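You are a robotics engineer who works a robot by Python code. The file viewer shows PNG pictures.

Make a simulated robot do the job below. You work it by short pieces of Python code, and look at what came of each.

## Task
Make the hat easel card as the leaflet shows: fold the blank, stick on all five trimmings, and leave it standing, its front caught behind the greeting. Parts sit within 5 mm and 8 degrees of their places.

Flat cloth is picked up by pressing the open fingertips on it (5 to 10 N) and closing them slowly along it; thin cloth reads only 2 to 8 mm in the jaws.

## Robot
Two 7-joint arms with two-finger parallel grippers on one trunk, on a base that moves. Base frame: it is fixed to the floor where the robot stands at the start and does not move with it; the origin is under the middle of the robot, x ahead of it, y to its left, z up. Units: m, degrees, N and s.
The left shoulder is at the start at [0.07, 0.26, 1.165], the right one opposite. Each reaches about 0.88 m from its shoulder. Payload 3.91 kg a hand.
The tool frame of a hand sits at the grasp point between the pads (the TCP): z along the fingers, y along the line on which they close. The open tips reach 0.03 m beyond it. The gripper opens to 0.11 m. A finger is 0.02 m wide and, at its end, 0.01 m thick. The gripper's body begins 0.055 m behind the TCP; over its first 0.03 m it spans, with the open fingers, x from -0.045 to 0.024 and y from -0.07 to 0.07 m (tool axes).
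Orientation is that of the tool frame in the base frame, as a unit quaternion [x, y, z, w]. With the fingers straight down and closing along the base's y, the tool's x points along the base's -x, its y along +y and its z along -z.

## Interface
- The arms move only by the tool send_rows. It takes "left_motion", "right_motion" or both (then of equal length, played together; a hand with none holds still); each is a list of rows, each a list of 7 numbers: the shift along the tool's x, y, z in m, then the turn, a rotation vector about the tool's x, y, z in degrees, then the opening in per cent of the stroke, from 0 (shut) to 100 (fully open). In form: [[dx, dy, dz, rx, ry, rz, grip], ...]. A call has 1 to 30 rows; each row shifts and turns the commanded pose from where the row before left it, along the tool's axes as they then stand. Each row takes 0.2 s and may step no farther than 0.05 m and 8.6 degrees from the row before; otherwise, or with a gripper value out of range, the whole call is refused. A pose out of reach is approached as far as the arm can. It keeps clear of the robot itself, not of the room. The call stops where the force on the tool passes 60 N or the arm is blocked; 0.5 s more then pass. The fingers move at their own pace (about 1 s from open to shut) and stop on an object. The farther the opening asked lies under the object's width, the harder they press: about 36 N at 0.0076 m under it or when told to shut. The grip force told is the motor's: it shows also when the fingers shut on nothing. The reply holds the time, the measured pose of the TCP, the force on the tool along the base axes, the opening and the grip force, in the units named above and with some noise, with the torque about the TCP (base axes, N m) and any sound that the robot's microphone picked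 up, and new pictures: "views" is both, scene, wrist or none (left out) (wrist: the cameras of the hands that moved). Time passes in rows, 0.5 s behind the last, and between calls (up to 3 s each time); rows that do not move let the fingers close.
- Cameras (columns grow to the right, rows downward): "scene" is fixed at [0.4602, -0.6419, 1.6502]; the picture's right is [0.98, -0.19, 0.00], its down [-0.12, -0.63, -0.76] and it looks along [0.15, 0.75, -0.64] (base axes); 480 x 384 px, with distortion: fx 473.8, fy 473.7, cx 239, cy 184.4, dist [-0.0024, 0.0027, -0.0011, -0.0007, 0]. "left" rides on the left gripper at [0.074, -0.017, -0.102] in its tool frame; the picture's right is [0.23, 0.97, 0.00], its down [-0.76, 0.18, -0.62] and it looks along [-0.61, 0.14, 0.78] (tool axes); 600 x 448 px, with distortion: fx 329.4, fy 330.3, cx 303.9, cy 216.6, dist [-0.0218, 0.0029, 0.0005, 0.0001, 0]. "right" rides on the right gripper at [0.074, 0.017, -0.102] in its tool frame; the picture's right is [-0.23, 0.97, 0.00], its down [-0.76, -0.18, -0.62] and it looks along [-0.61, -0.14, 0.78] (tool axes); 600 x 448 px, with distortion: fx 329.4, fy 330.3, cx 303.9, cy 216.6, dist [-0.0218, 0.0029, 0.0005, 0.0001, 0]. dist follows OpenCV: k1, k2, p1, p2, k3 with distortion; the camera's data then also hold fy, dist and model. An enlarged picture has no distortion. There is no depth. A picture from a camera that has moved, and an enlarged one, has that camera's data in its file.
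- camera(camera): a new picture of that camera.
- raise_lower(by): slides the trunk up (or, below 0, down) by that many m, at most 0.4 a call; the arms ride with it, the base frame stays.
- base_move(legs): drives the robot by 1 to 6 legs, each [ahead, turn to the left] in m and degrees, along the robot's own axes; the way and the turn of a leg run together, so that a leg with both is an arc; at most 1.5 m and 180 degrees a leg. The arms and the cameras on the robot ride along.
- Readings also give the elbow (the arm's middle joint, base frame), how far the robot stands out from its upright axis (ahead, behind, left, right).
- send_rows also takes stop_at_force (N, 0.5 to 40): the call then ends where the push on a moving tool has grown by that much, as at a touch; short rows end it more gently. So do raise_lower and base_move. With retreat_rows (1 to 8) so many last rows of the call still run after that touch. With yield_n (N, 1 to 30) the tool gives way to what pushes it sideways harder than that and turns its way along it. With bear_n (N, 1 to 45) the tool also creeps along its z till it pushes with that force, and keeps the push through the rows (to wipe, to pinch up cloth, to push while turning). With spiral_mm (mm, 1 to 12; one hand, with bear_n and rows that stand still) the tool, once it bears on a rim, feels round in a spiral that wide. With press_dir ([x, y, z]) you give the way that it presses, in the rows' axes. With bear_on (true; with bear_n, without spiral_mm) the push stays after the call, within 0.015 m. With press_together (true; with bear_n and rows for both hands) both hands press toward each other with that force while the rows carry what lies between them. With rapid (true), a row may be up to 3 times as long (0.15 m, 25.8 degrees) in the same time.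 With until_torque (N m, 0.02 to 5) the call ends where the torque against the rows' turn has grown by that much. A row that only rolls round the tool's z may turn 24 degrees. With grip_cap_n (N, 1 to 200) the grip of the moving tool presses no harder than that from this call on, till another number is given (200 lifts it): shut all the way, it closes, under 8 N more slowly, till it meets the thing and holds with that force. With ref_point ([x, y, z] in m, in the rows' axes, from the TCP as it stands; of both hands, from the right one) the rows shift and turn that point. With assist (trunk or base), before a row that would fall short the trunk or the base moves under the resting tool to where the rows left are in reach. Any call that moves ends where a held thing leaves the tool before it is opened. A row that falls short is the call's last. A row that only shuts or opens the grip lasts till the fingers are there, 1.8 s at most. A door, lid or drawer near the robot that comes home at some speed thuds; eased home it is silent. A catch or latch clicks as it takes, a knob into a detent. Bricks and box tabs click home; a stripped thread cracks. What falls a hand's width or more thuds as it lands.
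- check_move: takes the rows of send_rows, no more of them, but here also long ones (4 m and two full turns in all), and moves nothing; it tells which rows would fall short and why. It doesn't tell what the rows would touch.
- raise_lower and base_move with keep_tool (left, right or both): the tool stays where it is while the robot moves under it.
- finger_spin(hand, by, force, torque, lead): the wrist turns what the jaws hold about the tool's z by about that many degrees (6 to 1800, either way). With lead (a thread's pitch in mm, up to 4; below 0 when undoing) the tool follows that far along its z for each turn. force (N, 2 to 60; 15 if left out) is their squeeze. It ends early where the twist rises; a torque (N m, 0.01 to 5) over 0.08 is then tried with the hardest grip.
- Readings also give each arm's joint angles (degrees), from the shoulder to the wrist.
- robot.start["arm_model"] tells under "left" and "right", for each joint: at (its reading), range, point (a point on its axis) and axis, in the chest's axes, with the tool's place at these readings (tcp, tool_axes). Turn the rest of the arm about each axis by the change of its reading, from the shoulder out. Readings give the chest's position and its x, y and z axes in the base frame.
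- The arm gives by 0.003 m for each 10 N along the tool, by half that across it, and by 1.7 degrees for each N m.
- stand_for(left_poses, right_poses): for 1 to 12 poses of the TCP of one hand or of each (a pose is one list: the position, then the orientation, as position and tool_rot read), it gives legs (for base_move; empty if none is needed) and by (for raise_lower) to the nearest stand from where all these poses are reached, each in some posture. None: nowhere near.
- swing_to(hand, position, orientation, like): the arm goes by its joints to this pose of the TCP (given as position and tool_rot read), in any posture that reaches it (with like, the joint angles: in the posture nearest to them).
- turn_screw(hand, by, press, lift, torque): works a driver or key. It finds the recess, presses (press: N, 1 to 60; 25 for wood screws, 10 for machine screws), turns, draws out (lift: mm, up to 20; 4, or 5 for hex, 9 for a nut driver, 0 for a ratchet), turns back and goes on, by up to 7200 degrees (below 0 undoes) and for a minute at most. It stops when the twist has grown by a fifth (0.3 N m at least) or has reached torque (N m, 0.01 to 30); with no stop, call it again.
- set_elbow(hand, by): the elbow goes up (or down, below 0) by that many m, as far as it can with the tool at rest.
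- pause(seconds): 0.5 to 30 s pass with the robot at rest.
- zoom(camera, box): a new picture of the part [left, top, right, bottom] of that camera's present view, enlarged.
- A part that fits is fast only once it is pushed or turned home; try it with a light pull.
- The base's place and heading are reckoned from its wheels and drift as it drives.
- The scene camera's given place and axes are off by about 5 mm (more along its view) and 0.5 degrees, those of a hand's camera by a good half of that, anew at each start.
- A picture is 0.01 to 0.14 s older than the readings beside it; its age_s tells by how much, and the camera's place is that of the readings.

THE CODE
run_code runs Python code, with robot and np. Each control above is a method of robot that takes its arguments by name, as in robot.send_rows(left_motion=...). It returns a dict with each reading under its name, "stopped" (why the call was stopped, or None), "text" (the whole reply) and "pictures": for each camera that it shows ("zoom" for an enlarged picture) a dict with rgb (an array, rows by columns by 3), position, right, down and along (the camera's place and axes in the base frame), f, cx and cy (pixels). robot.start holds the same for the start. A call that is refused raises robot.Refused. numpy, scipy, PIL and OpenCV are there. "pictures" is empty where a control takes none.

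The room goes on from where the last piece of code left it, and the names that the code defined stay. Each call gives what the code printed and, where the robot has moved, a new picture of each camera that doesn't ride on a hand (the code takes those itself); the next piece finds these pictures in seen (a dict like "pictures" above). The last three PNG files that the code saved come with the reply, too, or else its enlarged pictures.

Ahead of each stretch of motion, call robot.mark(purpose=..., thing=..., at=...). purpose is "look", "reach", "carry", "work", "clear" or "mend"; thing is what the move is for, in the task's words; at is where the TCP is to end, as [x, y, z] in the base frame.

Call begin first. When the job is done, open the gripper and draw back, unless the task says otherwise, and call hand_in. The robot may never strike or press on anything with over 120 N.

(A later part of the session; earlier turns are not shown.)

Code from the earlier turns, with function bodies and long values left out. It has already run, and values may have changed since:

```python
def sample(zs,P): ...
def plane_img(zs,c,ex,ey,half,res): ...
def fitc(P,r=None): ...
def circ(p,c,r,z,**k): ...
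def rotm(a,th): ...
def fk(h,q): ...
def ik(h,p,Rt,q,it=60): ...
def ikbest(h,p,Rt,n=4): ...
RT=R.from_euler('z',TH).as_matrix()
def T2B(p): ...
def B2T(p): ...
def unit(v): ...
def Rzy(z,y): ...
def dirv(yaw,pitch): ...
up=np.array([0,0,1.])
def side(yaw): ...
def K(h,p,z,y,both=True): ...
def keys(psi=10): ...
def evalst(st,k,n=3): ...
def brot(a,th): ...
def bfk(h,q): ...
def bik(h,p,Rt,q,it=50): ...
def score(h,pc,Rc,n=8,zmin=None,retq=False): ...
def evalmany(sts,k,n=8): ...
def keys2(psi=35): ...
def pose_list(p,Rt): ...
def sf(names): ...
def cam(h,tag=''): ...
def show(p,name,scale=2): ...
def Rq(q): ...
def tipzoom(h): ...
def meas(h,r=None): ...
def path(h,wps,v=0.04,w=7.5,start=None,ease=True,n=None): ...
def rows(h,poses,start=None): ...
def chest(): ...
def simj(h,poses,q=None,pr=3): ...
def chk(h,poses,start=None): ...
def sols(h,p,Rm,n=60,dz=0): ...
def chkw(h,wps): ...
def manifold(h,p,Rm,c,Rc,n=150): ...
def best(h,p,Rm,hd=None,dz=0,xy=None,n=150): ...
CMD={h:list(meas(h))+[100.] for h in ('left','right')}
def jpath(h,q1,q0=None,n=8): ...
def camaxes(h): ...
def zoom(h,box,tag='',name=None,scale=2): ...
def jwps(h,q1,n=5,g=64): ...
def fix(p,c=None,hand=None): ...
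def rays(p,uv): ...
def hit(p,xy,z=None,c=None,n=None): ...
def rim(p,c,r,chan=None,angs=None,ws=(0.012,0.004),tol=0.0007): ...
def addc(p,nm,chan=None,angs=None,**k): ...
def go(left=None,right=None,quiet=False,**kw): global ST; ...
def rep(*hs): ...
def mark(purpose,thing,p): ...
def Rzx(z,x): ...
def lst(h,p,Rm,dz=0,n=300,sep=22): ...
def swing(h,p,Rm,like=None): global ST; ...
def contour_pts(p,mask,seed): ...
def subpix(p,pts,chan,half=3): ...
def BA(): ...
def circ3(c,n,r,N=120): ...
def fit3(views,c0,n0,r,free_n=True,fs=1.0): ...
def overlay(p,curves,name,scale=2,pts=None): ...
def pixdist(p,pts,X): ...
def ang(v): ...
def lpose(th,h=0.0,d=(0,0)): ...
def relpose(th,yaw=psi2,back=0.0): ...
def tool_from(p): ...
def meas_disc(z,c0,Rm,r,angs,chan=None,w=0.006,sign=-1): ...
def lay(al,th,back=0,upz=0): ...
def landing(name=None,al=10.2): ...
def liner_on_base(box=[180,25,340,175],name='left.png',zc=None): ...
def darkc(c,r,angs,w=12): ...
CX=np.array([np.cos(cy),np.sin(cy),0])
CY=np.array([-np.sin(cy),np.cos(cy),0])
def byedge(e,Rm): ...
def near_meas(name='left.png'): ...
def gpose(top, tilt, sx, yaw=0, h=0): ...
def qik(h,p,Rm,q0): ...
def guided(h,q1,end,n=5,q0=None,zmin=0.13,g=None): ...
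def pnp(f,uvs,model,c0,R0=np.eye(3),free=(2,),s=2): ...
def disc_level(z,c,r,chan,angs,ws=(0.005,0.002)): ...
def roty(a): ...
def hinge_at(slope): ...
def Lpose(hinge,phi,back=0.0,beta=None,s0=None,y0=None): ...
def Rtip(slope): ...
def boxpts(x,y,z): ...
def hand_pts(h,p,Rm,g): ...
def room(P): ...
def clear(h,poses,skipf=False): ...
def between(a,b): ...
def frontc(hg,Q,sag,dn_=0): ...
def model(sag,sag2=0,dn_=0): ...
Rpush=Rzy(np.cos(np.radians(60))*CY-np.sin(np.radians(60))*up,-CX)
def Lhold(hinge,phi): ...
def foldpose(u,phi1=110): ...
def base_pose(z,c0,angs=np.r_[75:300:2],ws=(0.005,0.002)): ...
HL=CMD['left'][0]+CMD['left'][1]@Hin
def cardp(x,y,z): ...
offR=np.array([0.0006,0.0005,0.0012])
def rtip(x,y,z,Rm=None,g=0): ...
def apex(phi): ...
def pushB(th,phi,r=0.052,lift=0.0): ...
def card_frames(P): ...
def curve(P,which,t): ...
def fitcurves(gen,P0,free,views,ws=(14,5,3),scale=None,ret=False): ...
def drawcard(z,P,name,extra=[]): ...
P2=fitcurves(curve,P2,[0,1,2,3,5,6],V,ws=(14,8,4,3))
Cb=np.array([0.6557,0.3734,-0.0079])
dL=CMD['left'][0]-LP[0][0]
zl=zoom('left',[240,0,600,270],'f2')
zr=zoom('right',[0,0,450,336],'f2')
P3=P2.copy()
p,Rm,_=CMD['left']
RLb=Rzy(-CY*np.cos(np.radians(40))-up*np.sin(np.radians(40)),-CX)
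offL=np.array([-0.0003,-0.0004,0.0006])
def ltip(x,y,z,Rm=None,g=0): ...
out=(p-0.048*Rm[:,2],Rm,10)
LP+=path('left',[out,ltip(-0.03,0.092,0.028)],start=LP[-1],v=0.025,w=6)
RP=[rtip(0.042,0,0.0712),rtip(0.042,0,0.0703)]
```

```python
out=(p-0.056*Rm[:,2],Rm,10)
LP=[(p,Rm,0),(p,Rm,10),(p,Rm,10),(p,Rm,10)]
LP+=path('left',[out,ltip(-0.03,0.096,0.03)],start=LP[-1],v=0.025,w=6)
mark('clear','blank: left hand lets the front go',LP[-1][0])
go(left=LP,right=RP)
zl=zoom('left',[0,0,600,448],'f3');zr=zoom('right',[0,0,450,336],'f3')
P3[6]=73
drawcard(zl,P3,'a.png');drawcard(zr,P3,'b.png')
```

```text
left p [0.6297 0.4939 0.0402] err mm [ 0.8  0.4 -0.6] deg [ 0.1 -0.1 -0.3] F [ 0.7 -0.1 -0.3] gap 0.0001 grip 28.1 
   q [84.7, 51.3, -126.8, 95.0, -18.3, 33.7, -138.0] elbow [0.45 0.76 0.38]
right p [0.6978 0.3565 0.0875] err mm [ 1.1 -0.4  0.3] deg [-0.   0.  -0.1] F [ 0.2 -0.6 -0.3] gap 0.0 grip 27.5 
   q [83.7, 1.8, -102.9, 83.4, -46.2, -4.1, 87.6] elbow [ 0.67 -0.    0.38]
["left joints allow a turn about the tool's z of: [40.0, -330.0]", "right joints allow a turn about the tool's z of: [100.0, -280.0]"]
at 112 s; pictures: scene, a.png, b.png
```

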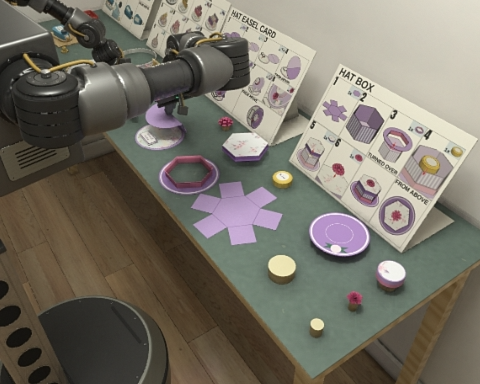

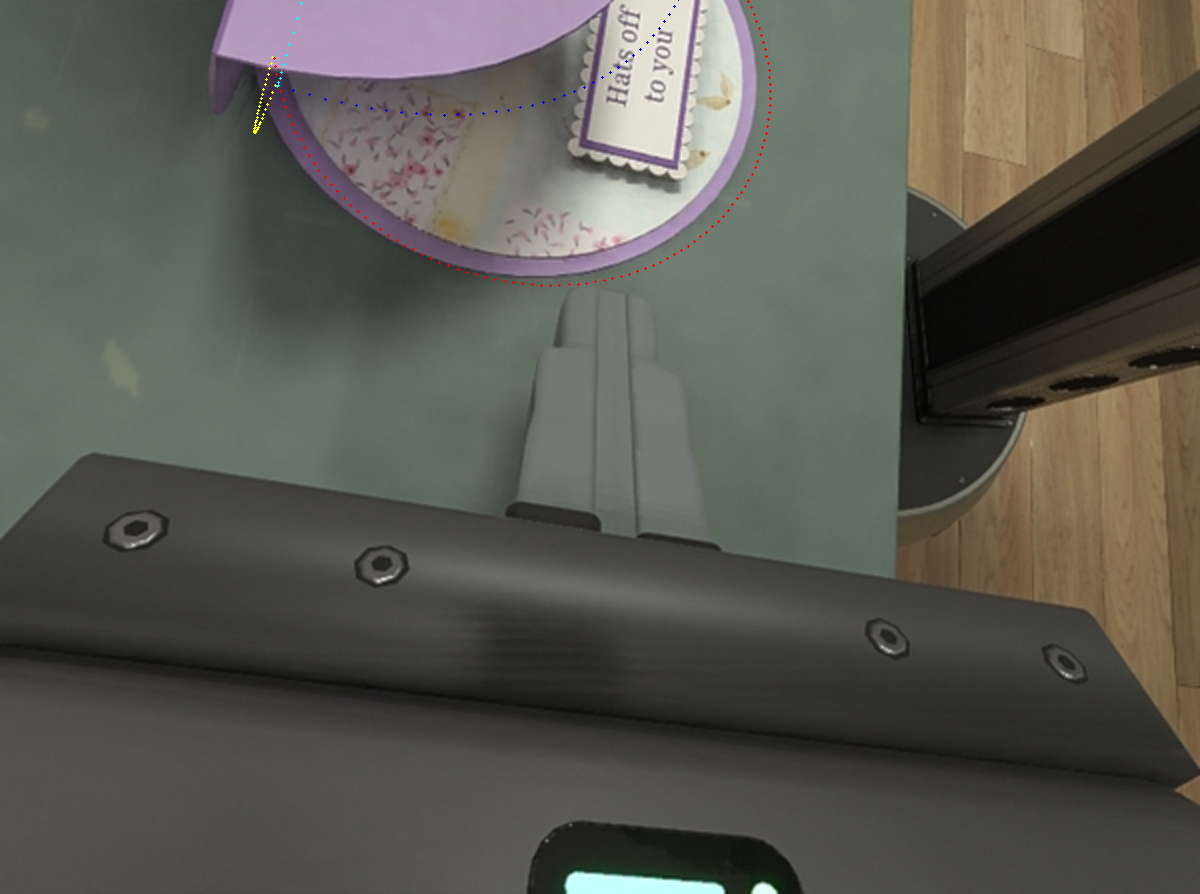

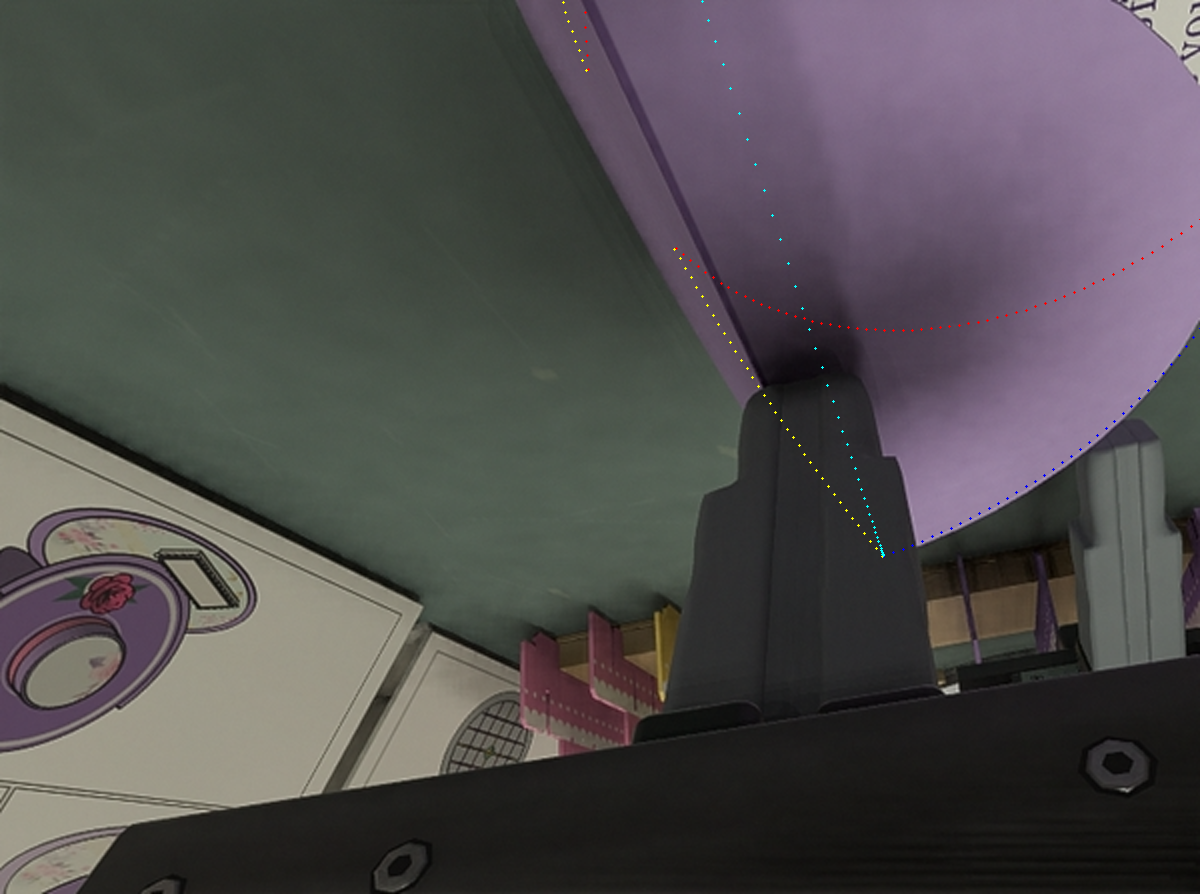

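```python
zs=zoom('scene',[120,90,200,160],'f3');zl2=zoom('left',[90,0,400,150],'f3')
c,n=base_pose(zl2,Cb+[0.004,-0.003,0],angs=np.r_[60:175:2],ws=(0.006,0.003,0.002))
Q=np.r_[c[:2],-0.0085,-2.5,0,110,75]
V=[(zl2,[('B',np.arange(35,88,2)),('base',np.arange(60,185,2)),('ridge',np.arange(45,88,3))]),(zr,[('B',np.r_[15:60:2]),('ridge',np.arange(-40,-3,2))]),(zs,[('base',np.arange(130,320,3)),('B',np.arange(-88,-20,3))])]
best=None
for yaw in (-4,-1.5,1):
  for ph in (106,110,114):
    Q=np.r_[c[:2],-0.0085,yaw,0,ph,75]
    Q=fitcurves(curve,Q,[0,1,3,5,6],V,ws=(20,10,4,3))
```

```text
centre [ 0.6609  0.3722 -0.0085] slope -0.5 roll 0.4 front z -0.0079 hinge [ 0.7329  0.3705 -0.0091] [0.04 0.39]
fit [  0.6607   0.3718  -0.0085   0.8782   0.     109.9601  76.321 ] n 182 median px 0.63, inliers 0.66
fit [  0.6608   0.3719  -0.0085  -1.5809   0.     113.3001  73.087 ] n 230 median px 0.50, inliers 0.65
fit [  0.6608   0.3719  -0.0085  -1.5814   0.     113.3034  73.0524] n 230 median px 0.51, inliers 0.66
fit [  0.6607   0.3718  -0.0085   0.8787   0.     109.9678  76.2732] n 182 median px 0.67, inliers 0.62
fit [  0.6608   0.3719  -0.0085  -1.5801   0.     113.296   73.0779] n 230 median px 0.49, inliers 0.64
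fit [  0.6608   0.3719  -0.0085  -1.5788   0.     113.3003  73.0431] n 230 median px 0.51, inliers 0.66
fit [  0.6607   0.3718  -0.0085   1.7329   0.     110.3004  76.6311] n 200 median px 0.81, inliers 0.66
fit [  0.6608   0.3719  -0.0085  -1.5798   0.     113.3011  73.0633] n 230 median px 0.56, inliers 0.66
fit [  0.6608   0.3719  -0.0085  -1.5816   0.     113.3008  73.047 ] n 230 median px 0.51, inliers 0.66
at 112 s; pictures: 392_zoom.png, 393_zoom.png
```

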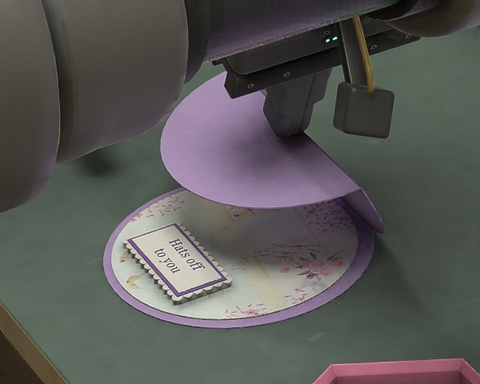

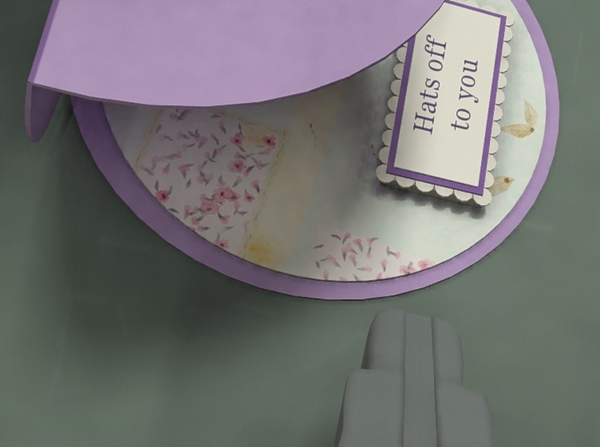

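```python
P4=Q.copy();drawcard(zl2,P4,'a.png');drawcard(zr,P4,'b.png');drawcard(zs,P4,'c.png')
F_=card_frames(P4);print('ridge',F_['m'],'finger tip',meas('right')[0]+0.03*meas('right')[1][:,2], CMD['right'][0]+0.03*Rpush[:,2]+offR)
```

```text
ridge [0.7043 0.3707 0.0576] finger tip [0.6982 0.3715 0.0615] [0.6977 0.3724 0.0624]
at 112 s; pictures: a.png, b.png, c.png
```

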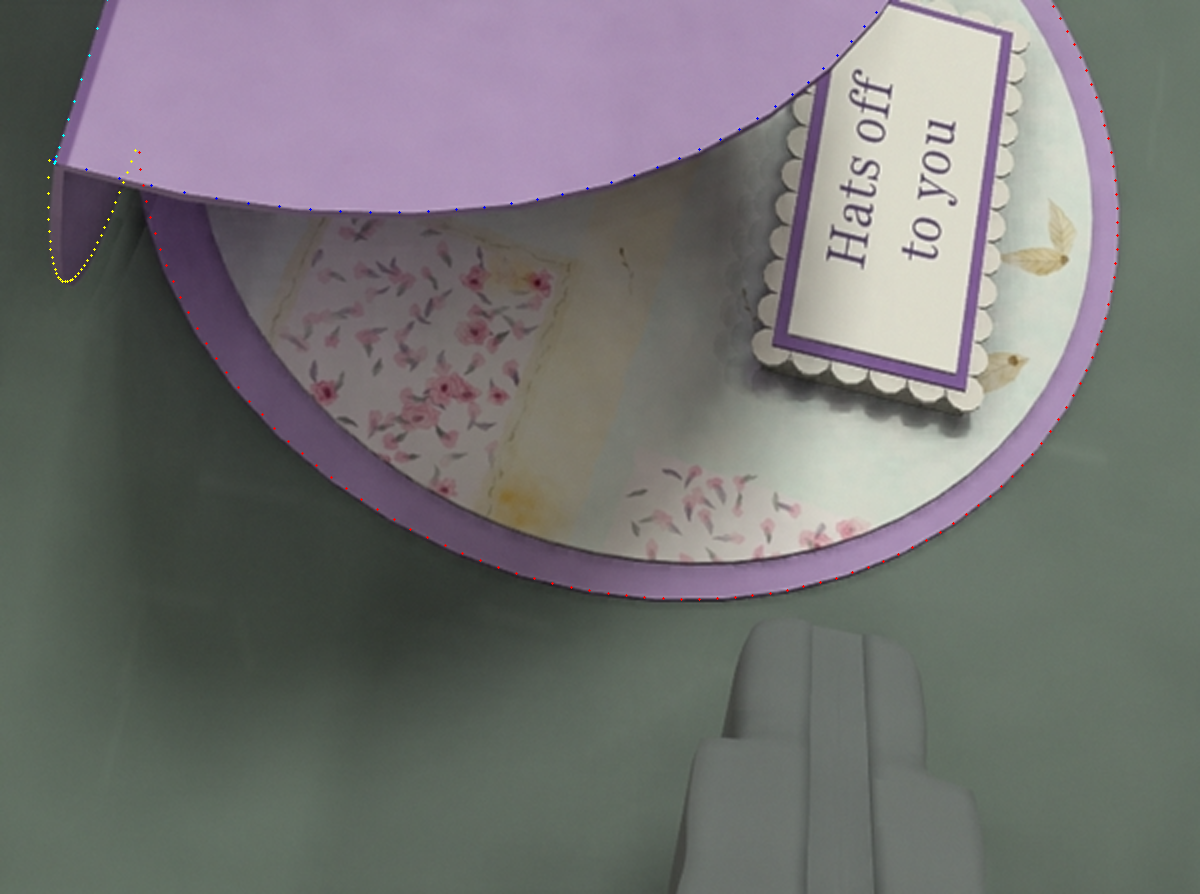

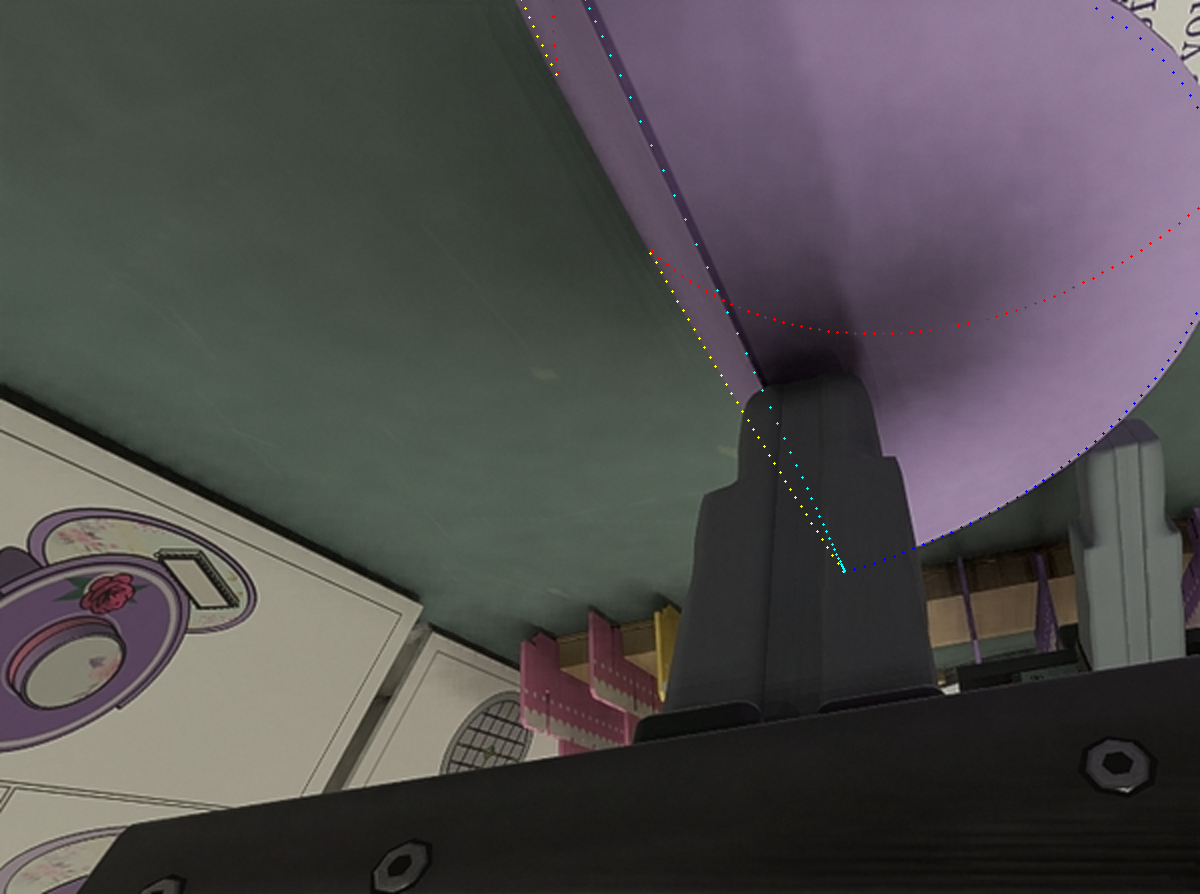

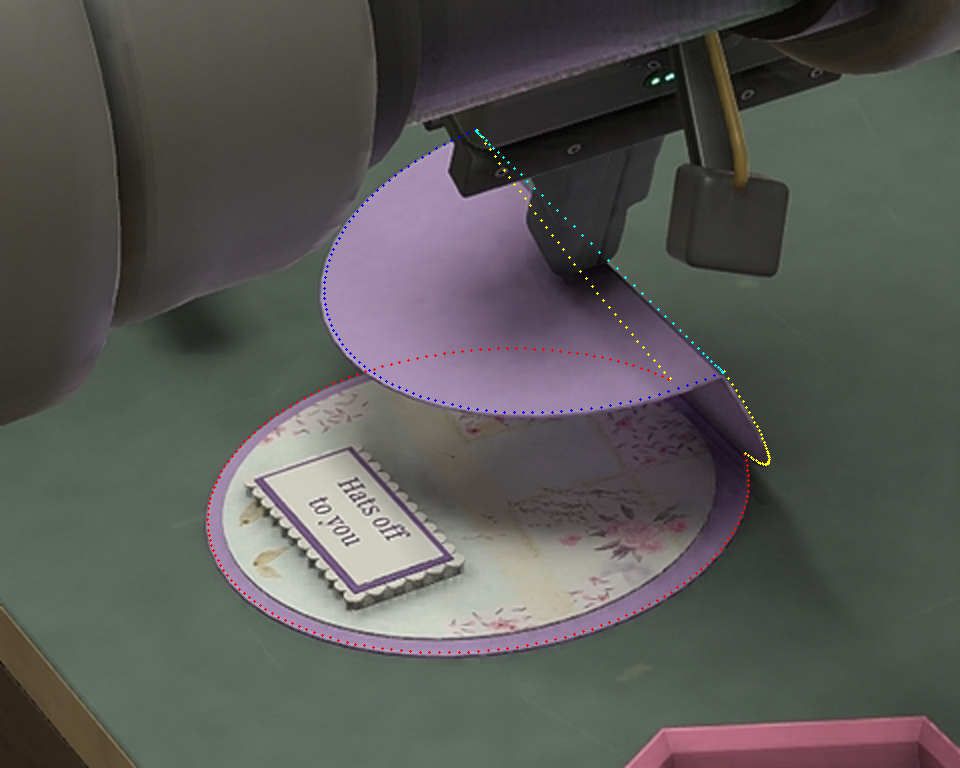

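```python
Cb=np.array([0.6608,0.3719,-0.0079])
def ridge(ph,dx=0.002,dz=0.0042,y=0.0015):
    a=apex(ph);return rtip(a[0]+dx,y,a[1]+dz)
print(CMD['right'][0],ridge(113.3,-0.0066)[0])
phs=[114.5,117,120,123,126,129,132,134.5,136];dxs=np.interp(phs,[113.3,134],[-0.0066,0.002])
RP=[ridge(a,b) for a,b in zip(phs,dxs)]
mark('work','fold the blank: press the main crease over',ridge(170)[0])
go(right=RP,stop_at_force=10)
zs=zoom('scene',[120,90,200,160],'f4');zl2=zoom('left',[90,0,400,150],'f4');zr=zoom('right',[0,0,450,336],'f4')
c,n=base_pose(zl2,Cb+[0.002,0,0],angs=np.r_[80:175:2],ws=(0.006,0.003,0.002))
Q=np.r_[c[:2],-0.0085,-1.6,0,136,73]
drawcard(zl2,Q,'a.png');drawcard(zr,Q,'b.png');drawcard(zs,Q,'c.png')
```

```text
[0.6967 0.3569 0.0872] [0.6968 0.357  0.0872]
right p [0.6832 0.3578 0.0714] err mm [1.1 0.4 0.3] deg [-0.   0.  -0.1] F [-0.3  0.   0. ] gap 0.0 grip 28.0 
   q [81.7, 1.6, -103.4, 84.9, -45.5, -6.8, 87.8] elbow [ 0.67 -0.    0.37]
["right joints allow a turn about the tool's z of: [110.0, -280.0]"]
centre [ 0.6711  0.3724 -0.0072] slope -0.1 roll 0.3 front z -0.0070 hinge [ 0.7431  0.3707 -0.0074] [0.07 0.44]
at 114 s; pictures: scene, a.png, b.png, c.png
```

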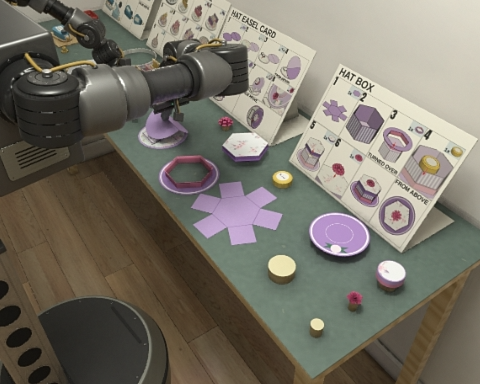

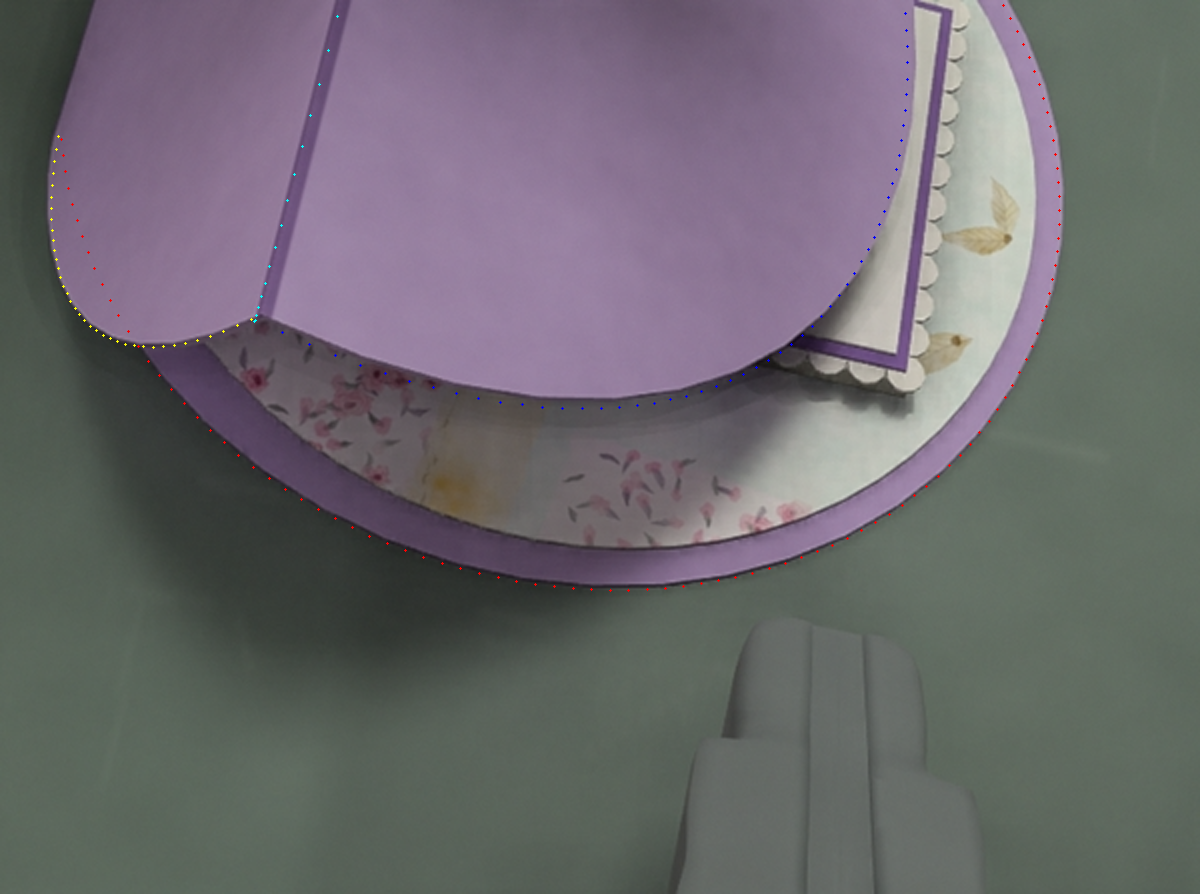

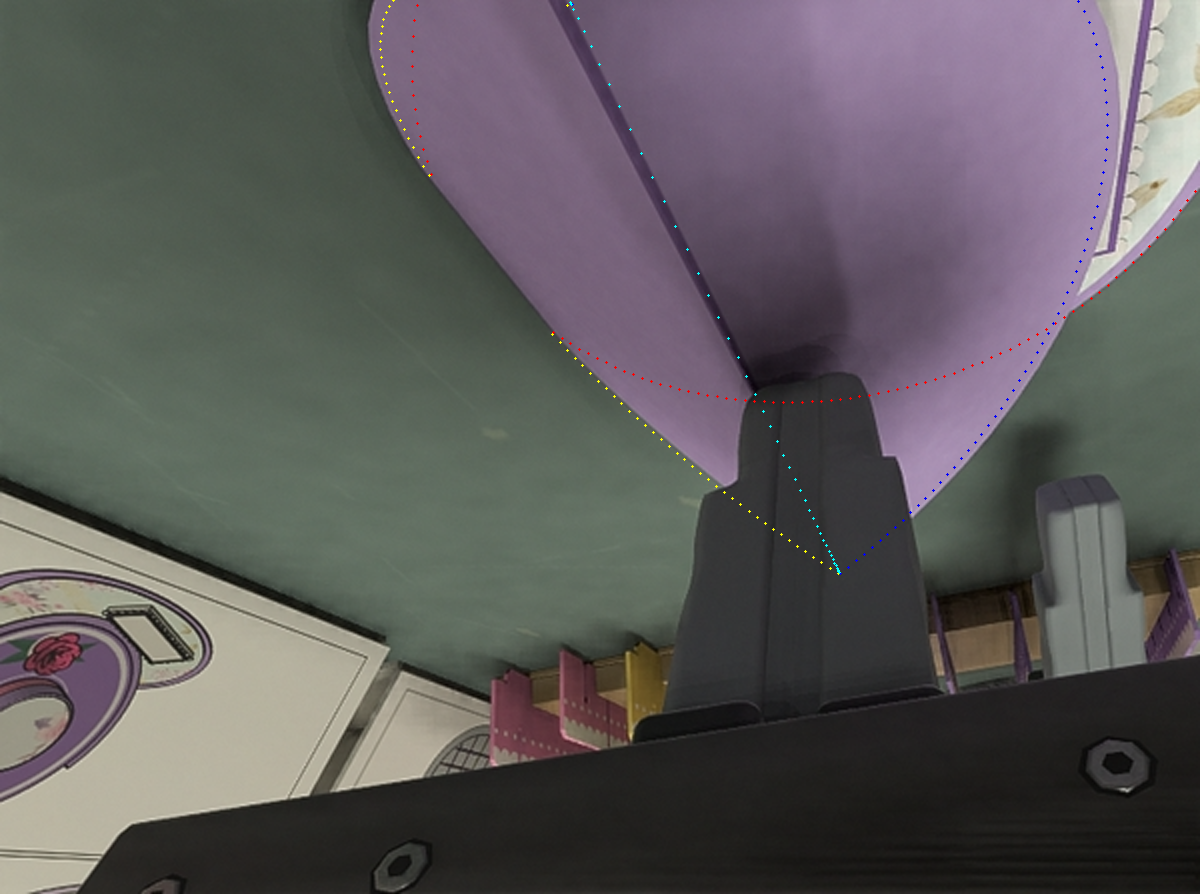

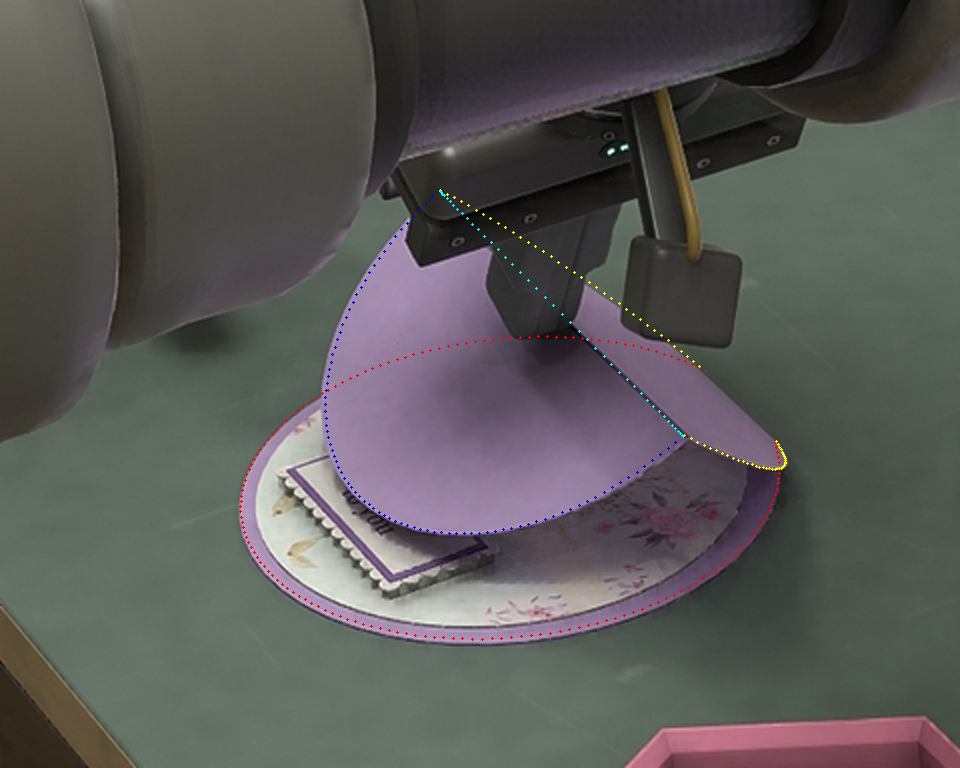

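```python
Cb=np.array([0.671,0.3724,-0.0079])
d=CMD['right'][0]-ridge(136,0)[0];print(d)
phs=[138,141,145,149,153,157,161,164,167,169,170,170,170]
RP=[(ridge(a,0)[0]+d,Rpush,0) for a in phs]
print(clear('right',RP),between(CMD['left'],RP[-1]))
go(right=RP,stop_at_force=8)
zs=zoom('scene',[120,90,200,160],'f5');zl2=zoom('left',[90,0,400,150],'f5');zr=zoom('right',[0,0,450,336],'f5')
Q=np.r_[Cb[:2],-0.0085,-1.6,0,170,14]
drawcard(zl2,Q,'a.png');drawcard(zr,Q,'b.png');drawcard(zs,Q,'c.png')
```

```text
[-0.0082 -0.0005  0.    ]
{'f-table': (11, 10)} 84
right p [0.6638 0.3588 0.0355] err mm [0.9 1.  1.9] deg [-0.   0.  -0.1] F [0.2 0.9 1. ] gap 0.0 grip 28.2 
   q [77.7, 1.0, -105.8, 84.7, -42.4, -10.2, 86.3] elbow [0.66 0.   0.33]
["right joints allow a turn about the tool's z of: [120.0, -280.0]"]
at 117 s; pictures: scene, a.png, b.png, c.png
```

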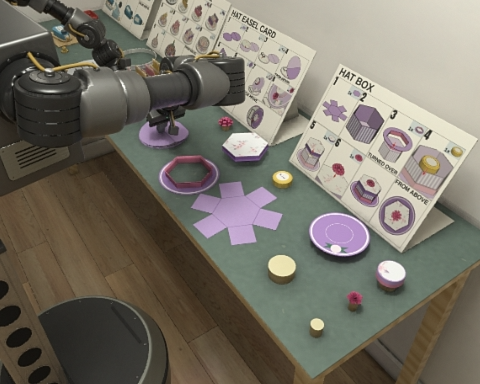

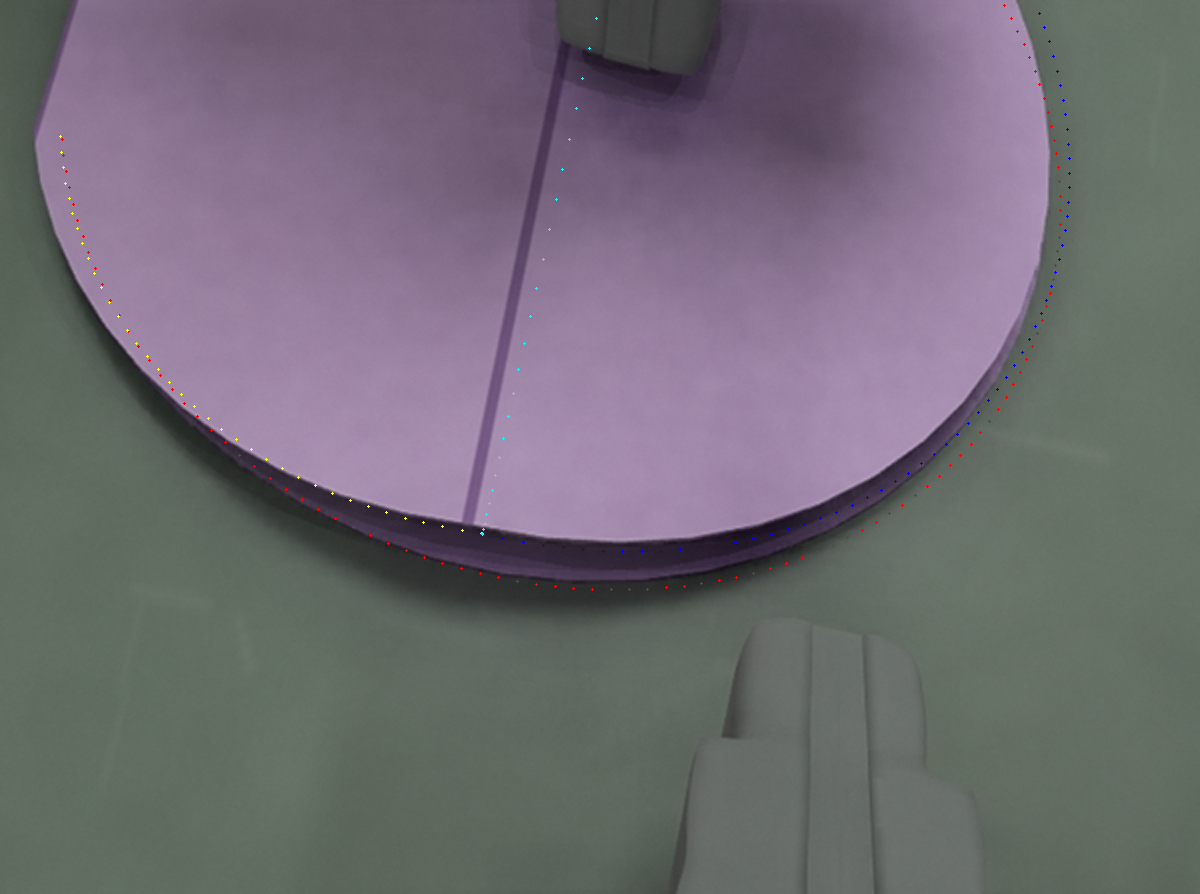

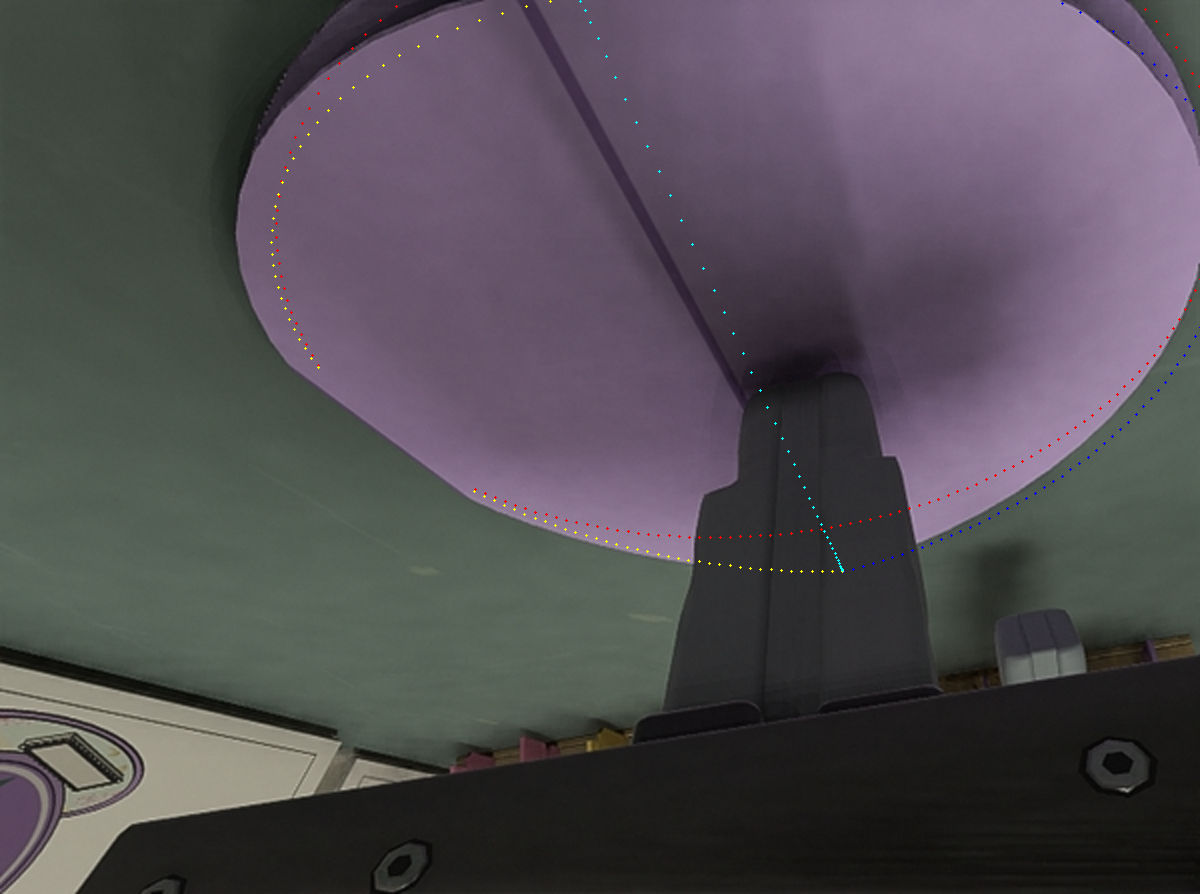

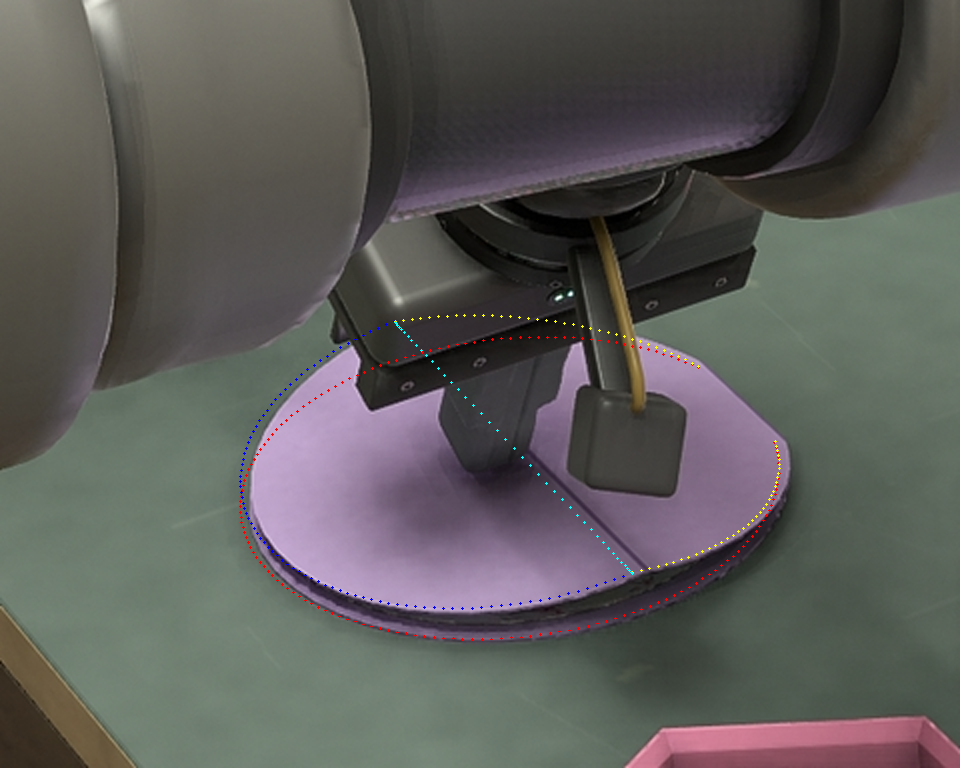

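```python
phs=[168,163,156,149,142,135,128,122,118,116]
RP=[(ridge(a,0)[0]+d+np.array([-0.0,0,0]),Rpush,0) for a in phs]
RP[-3:]=[(RP[-4][0]+np.array([0,0,dz]),Rpush,0) for dz in (0.008,0.014,0.017)]
mark('work','fold the blank: let the front spring up',RP[-1][0])
go(right=RP)
zs=zoom('scene',[120,90,200,160],'f6');zl2=zoom('left',[90,0,400,150],'f6');zr=zoom('right',[0,0,450,336],'f6')
c,n=base_pose(zl2,Cb+[0.002,0,0],angs=np.r_[80:175:2],ws=(0.008,0.003,0.002))
Q=np.r_[c[:2],-0.0085,-1.6,0,132,52]
drawcard(zl2,Q,'a.png');drawcard(zr,Q,'b.png');drawcard(zs,Q,'c.png')
```

```text
right p [0.6922 0.3584 0.0956] err mm [2.6 1.2 0.8] deg [-0.   0.  -0.1] F [ 0.6 -0.6  0.2] gap 0.0 grip 28.6 
   q [85.1, 1.9, -102.7, 85.7, -46.7, -4.4, 89.8] elbow [0.67 0.   0.38]
["right joints allow a turn about the tool's z of: [100.0, -290.0]"]
centre [ 0.6749  0.3715 -0.008 ] slope -0.5 roll 0.3 front z -0.0074 hinge [ 0.7469  0.3698 -0.0086] [0.03 0.6 ]
at 119 s; pictures: scene, a.png, b.png, c.png
```

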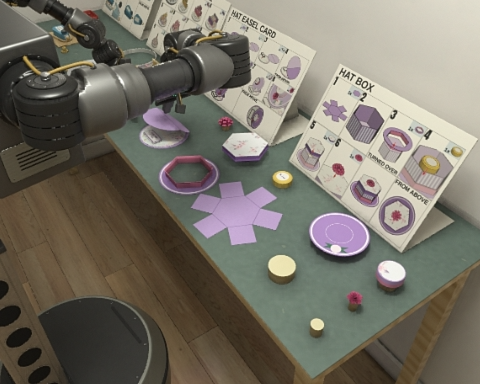

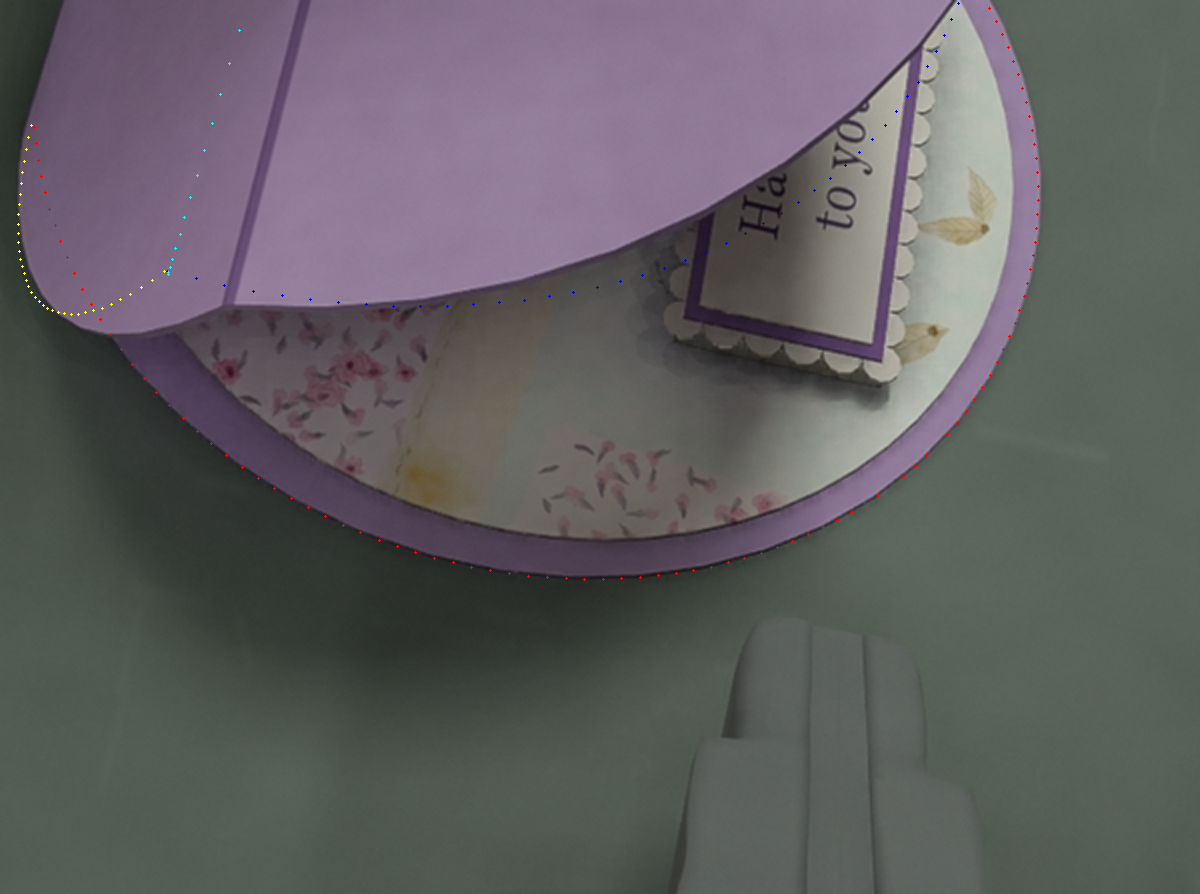

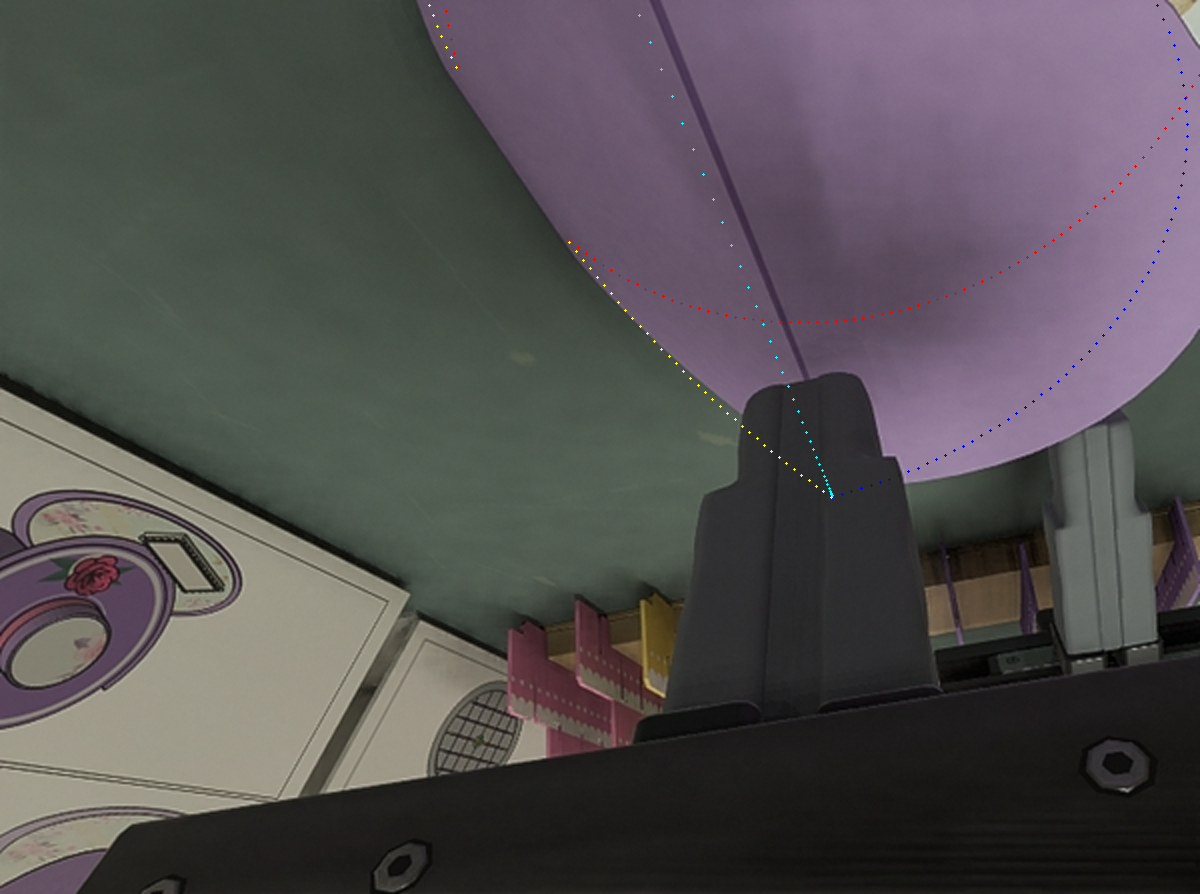

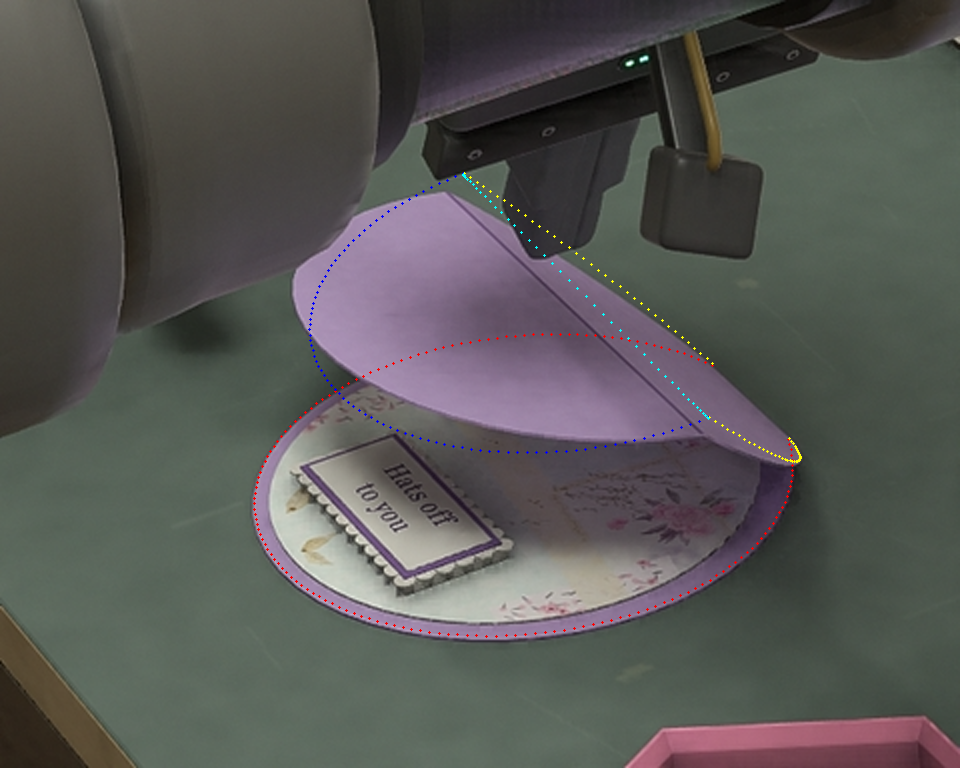

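```python
V=[(zl2,[('B',np.arange(35,88,2)),('base',np.arange(70,185,2)),('ridge',np.arange(35,88,3)),('A',np.arange(25,88,3))]),(zr,[('B',np.r_[15:60:2]),('ridge',np.arange(-40,-3,2))]),(zs,[('B',np.arange(-88,-10,3)),('ridge',np.arange(-85,-10,3))])]
Q=np.r_[c[:2],-0.0085,-1.6,0,137.5,33]
P5=fitcurves(curve,Q,[0,1,3,5,6],V,ws=(14,8,4,3))
drawcard(zl2,P5,'a.png');drawcard(zs,P5,'c.png')
```

```text
fit [  0.6747   0.3708  -0.0085  -0.4455   0.     135.8215  32.6821] n 214 median px 0.21, inliers 0.69
at 119 s; pictures: a.png, c.png
```

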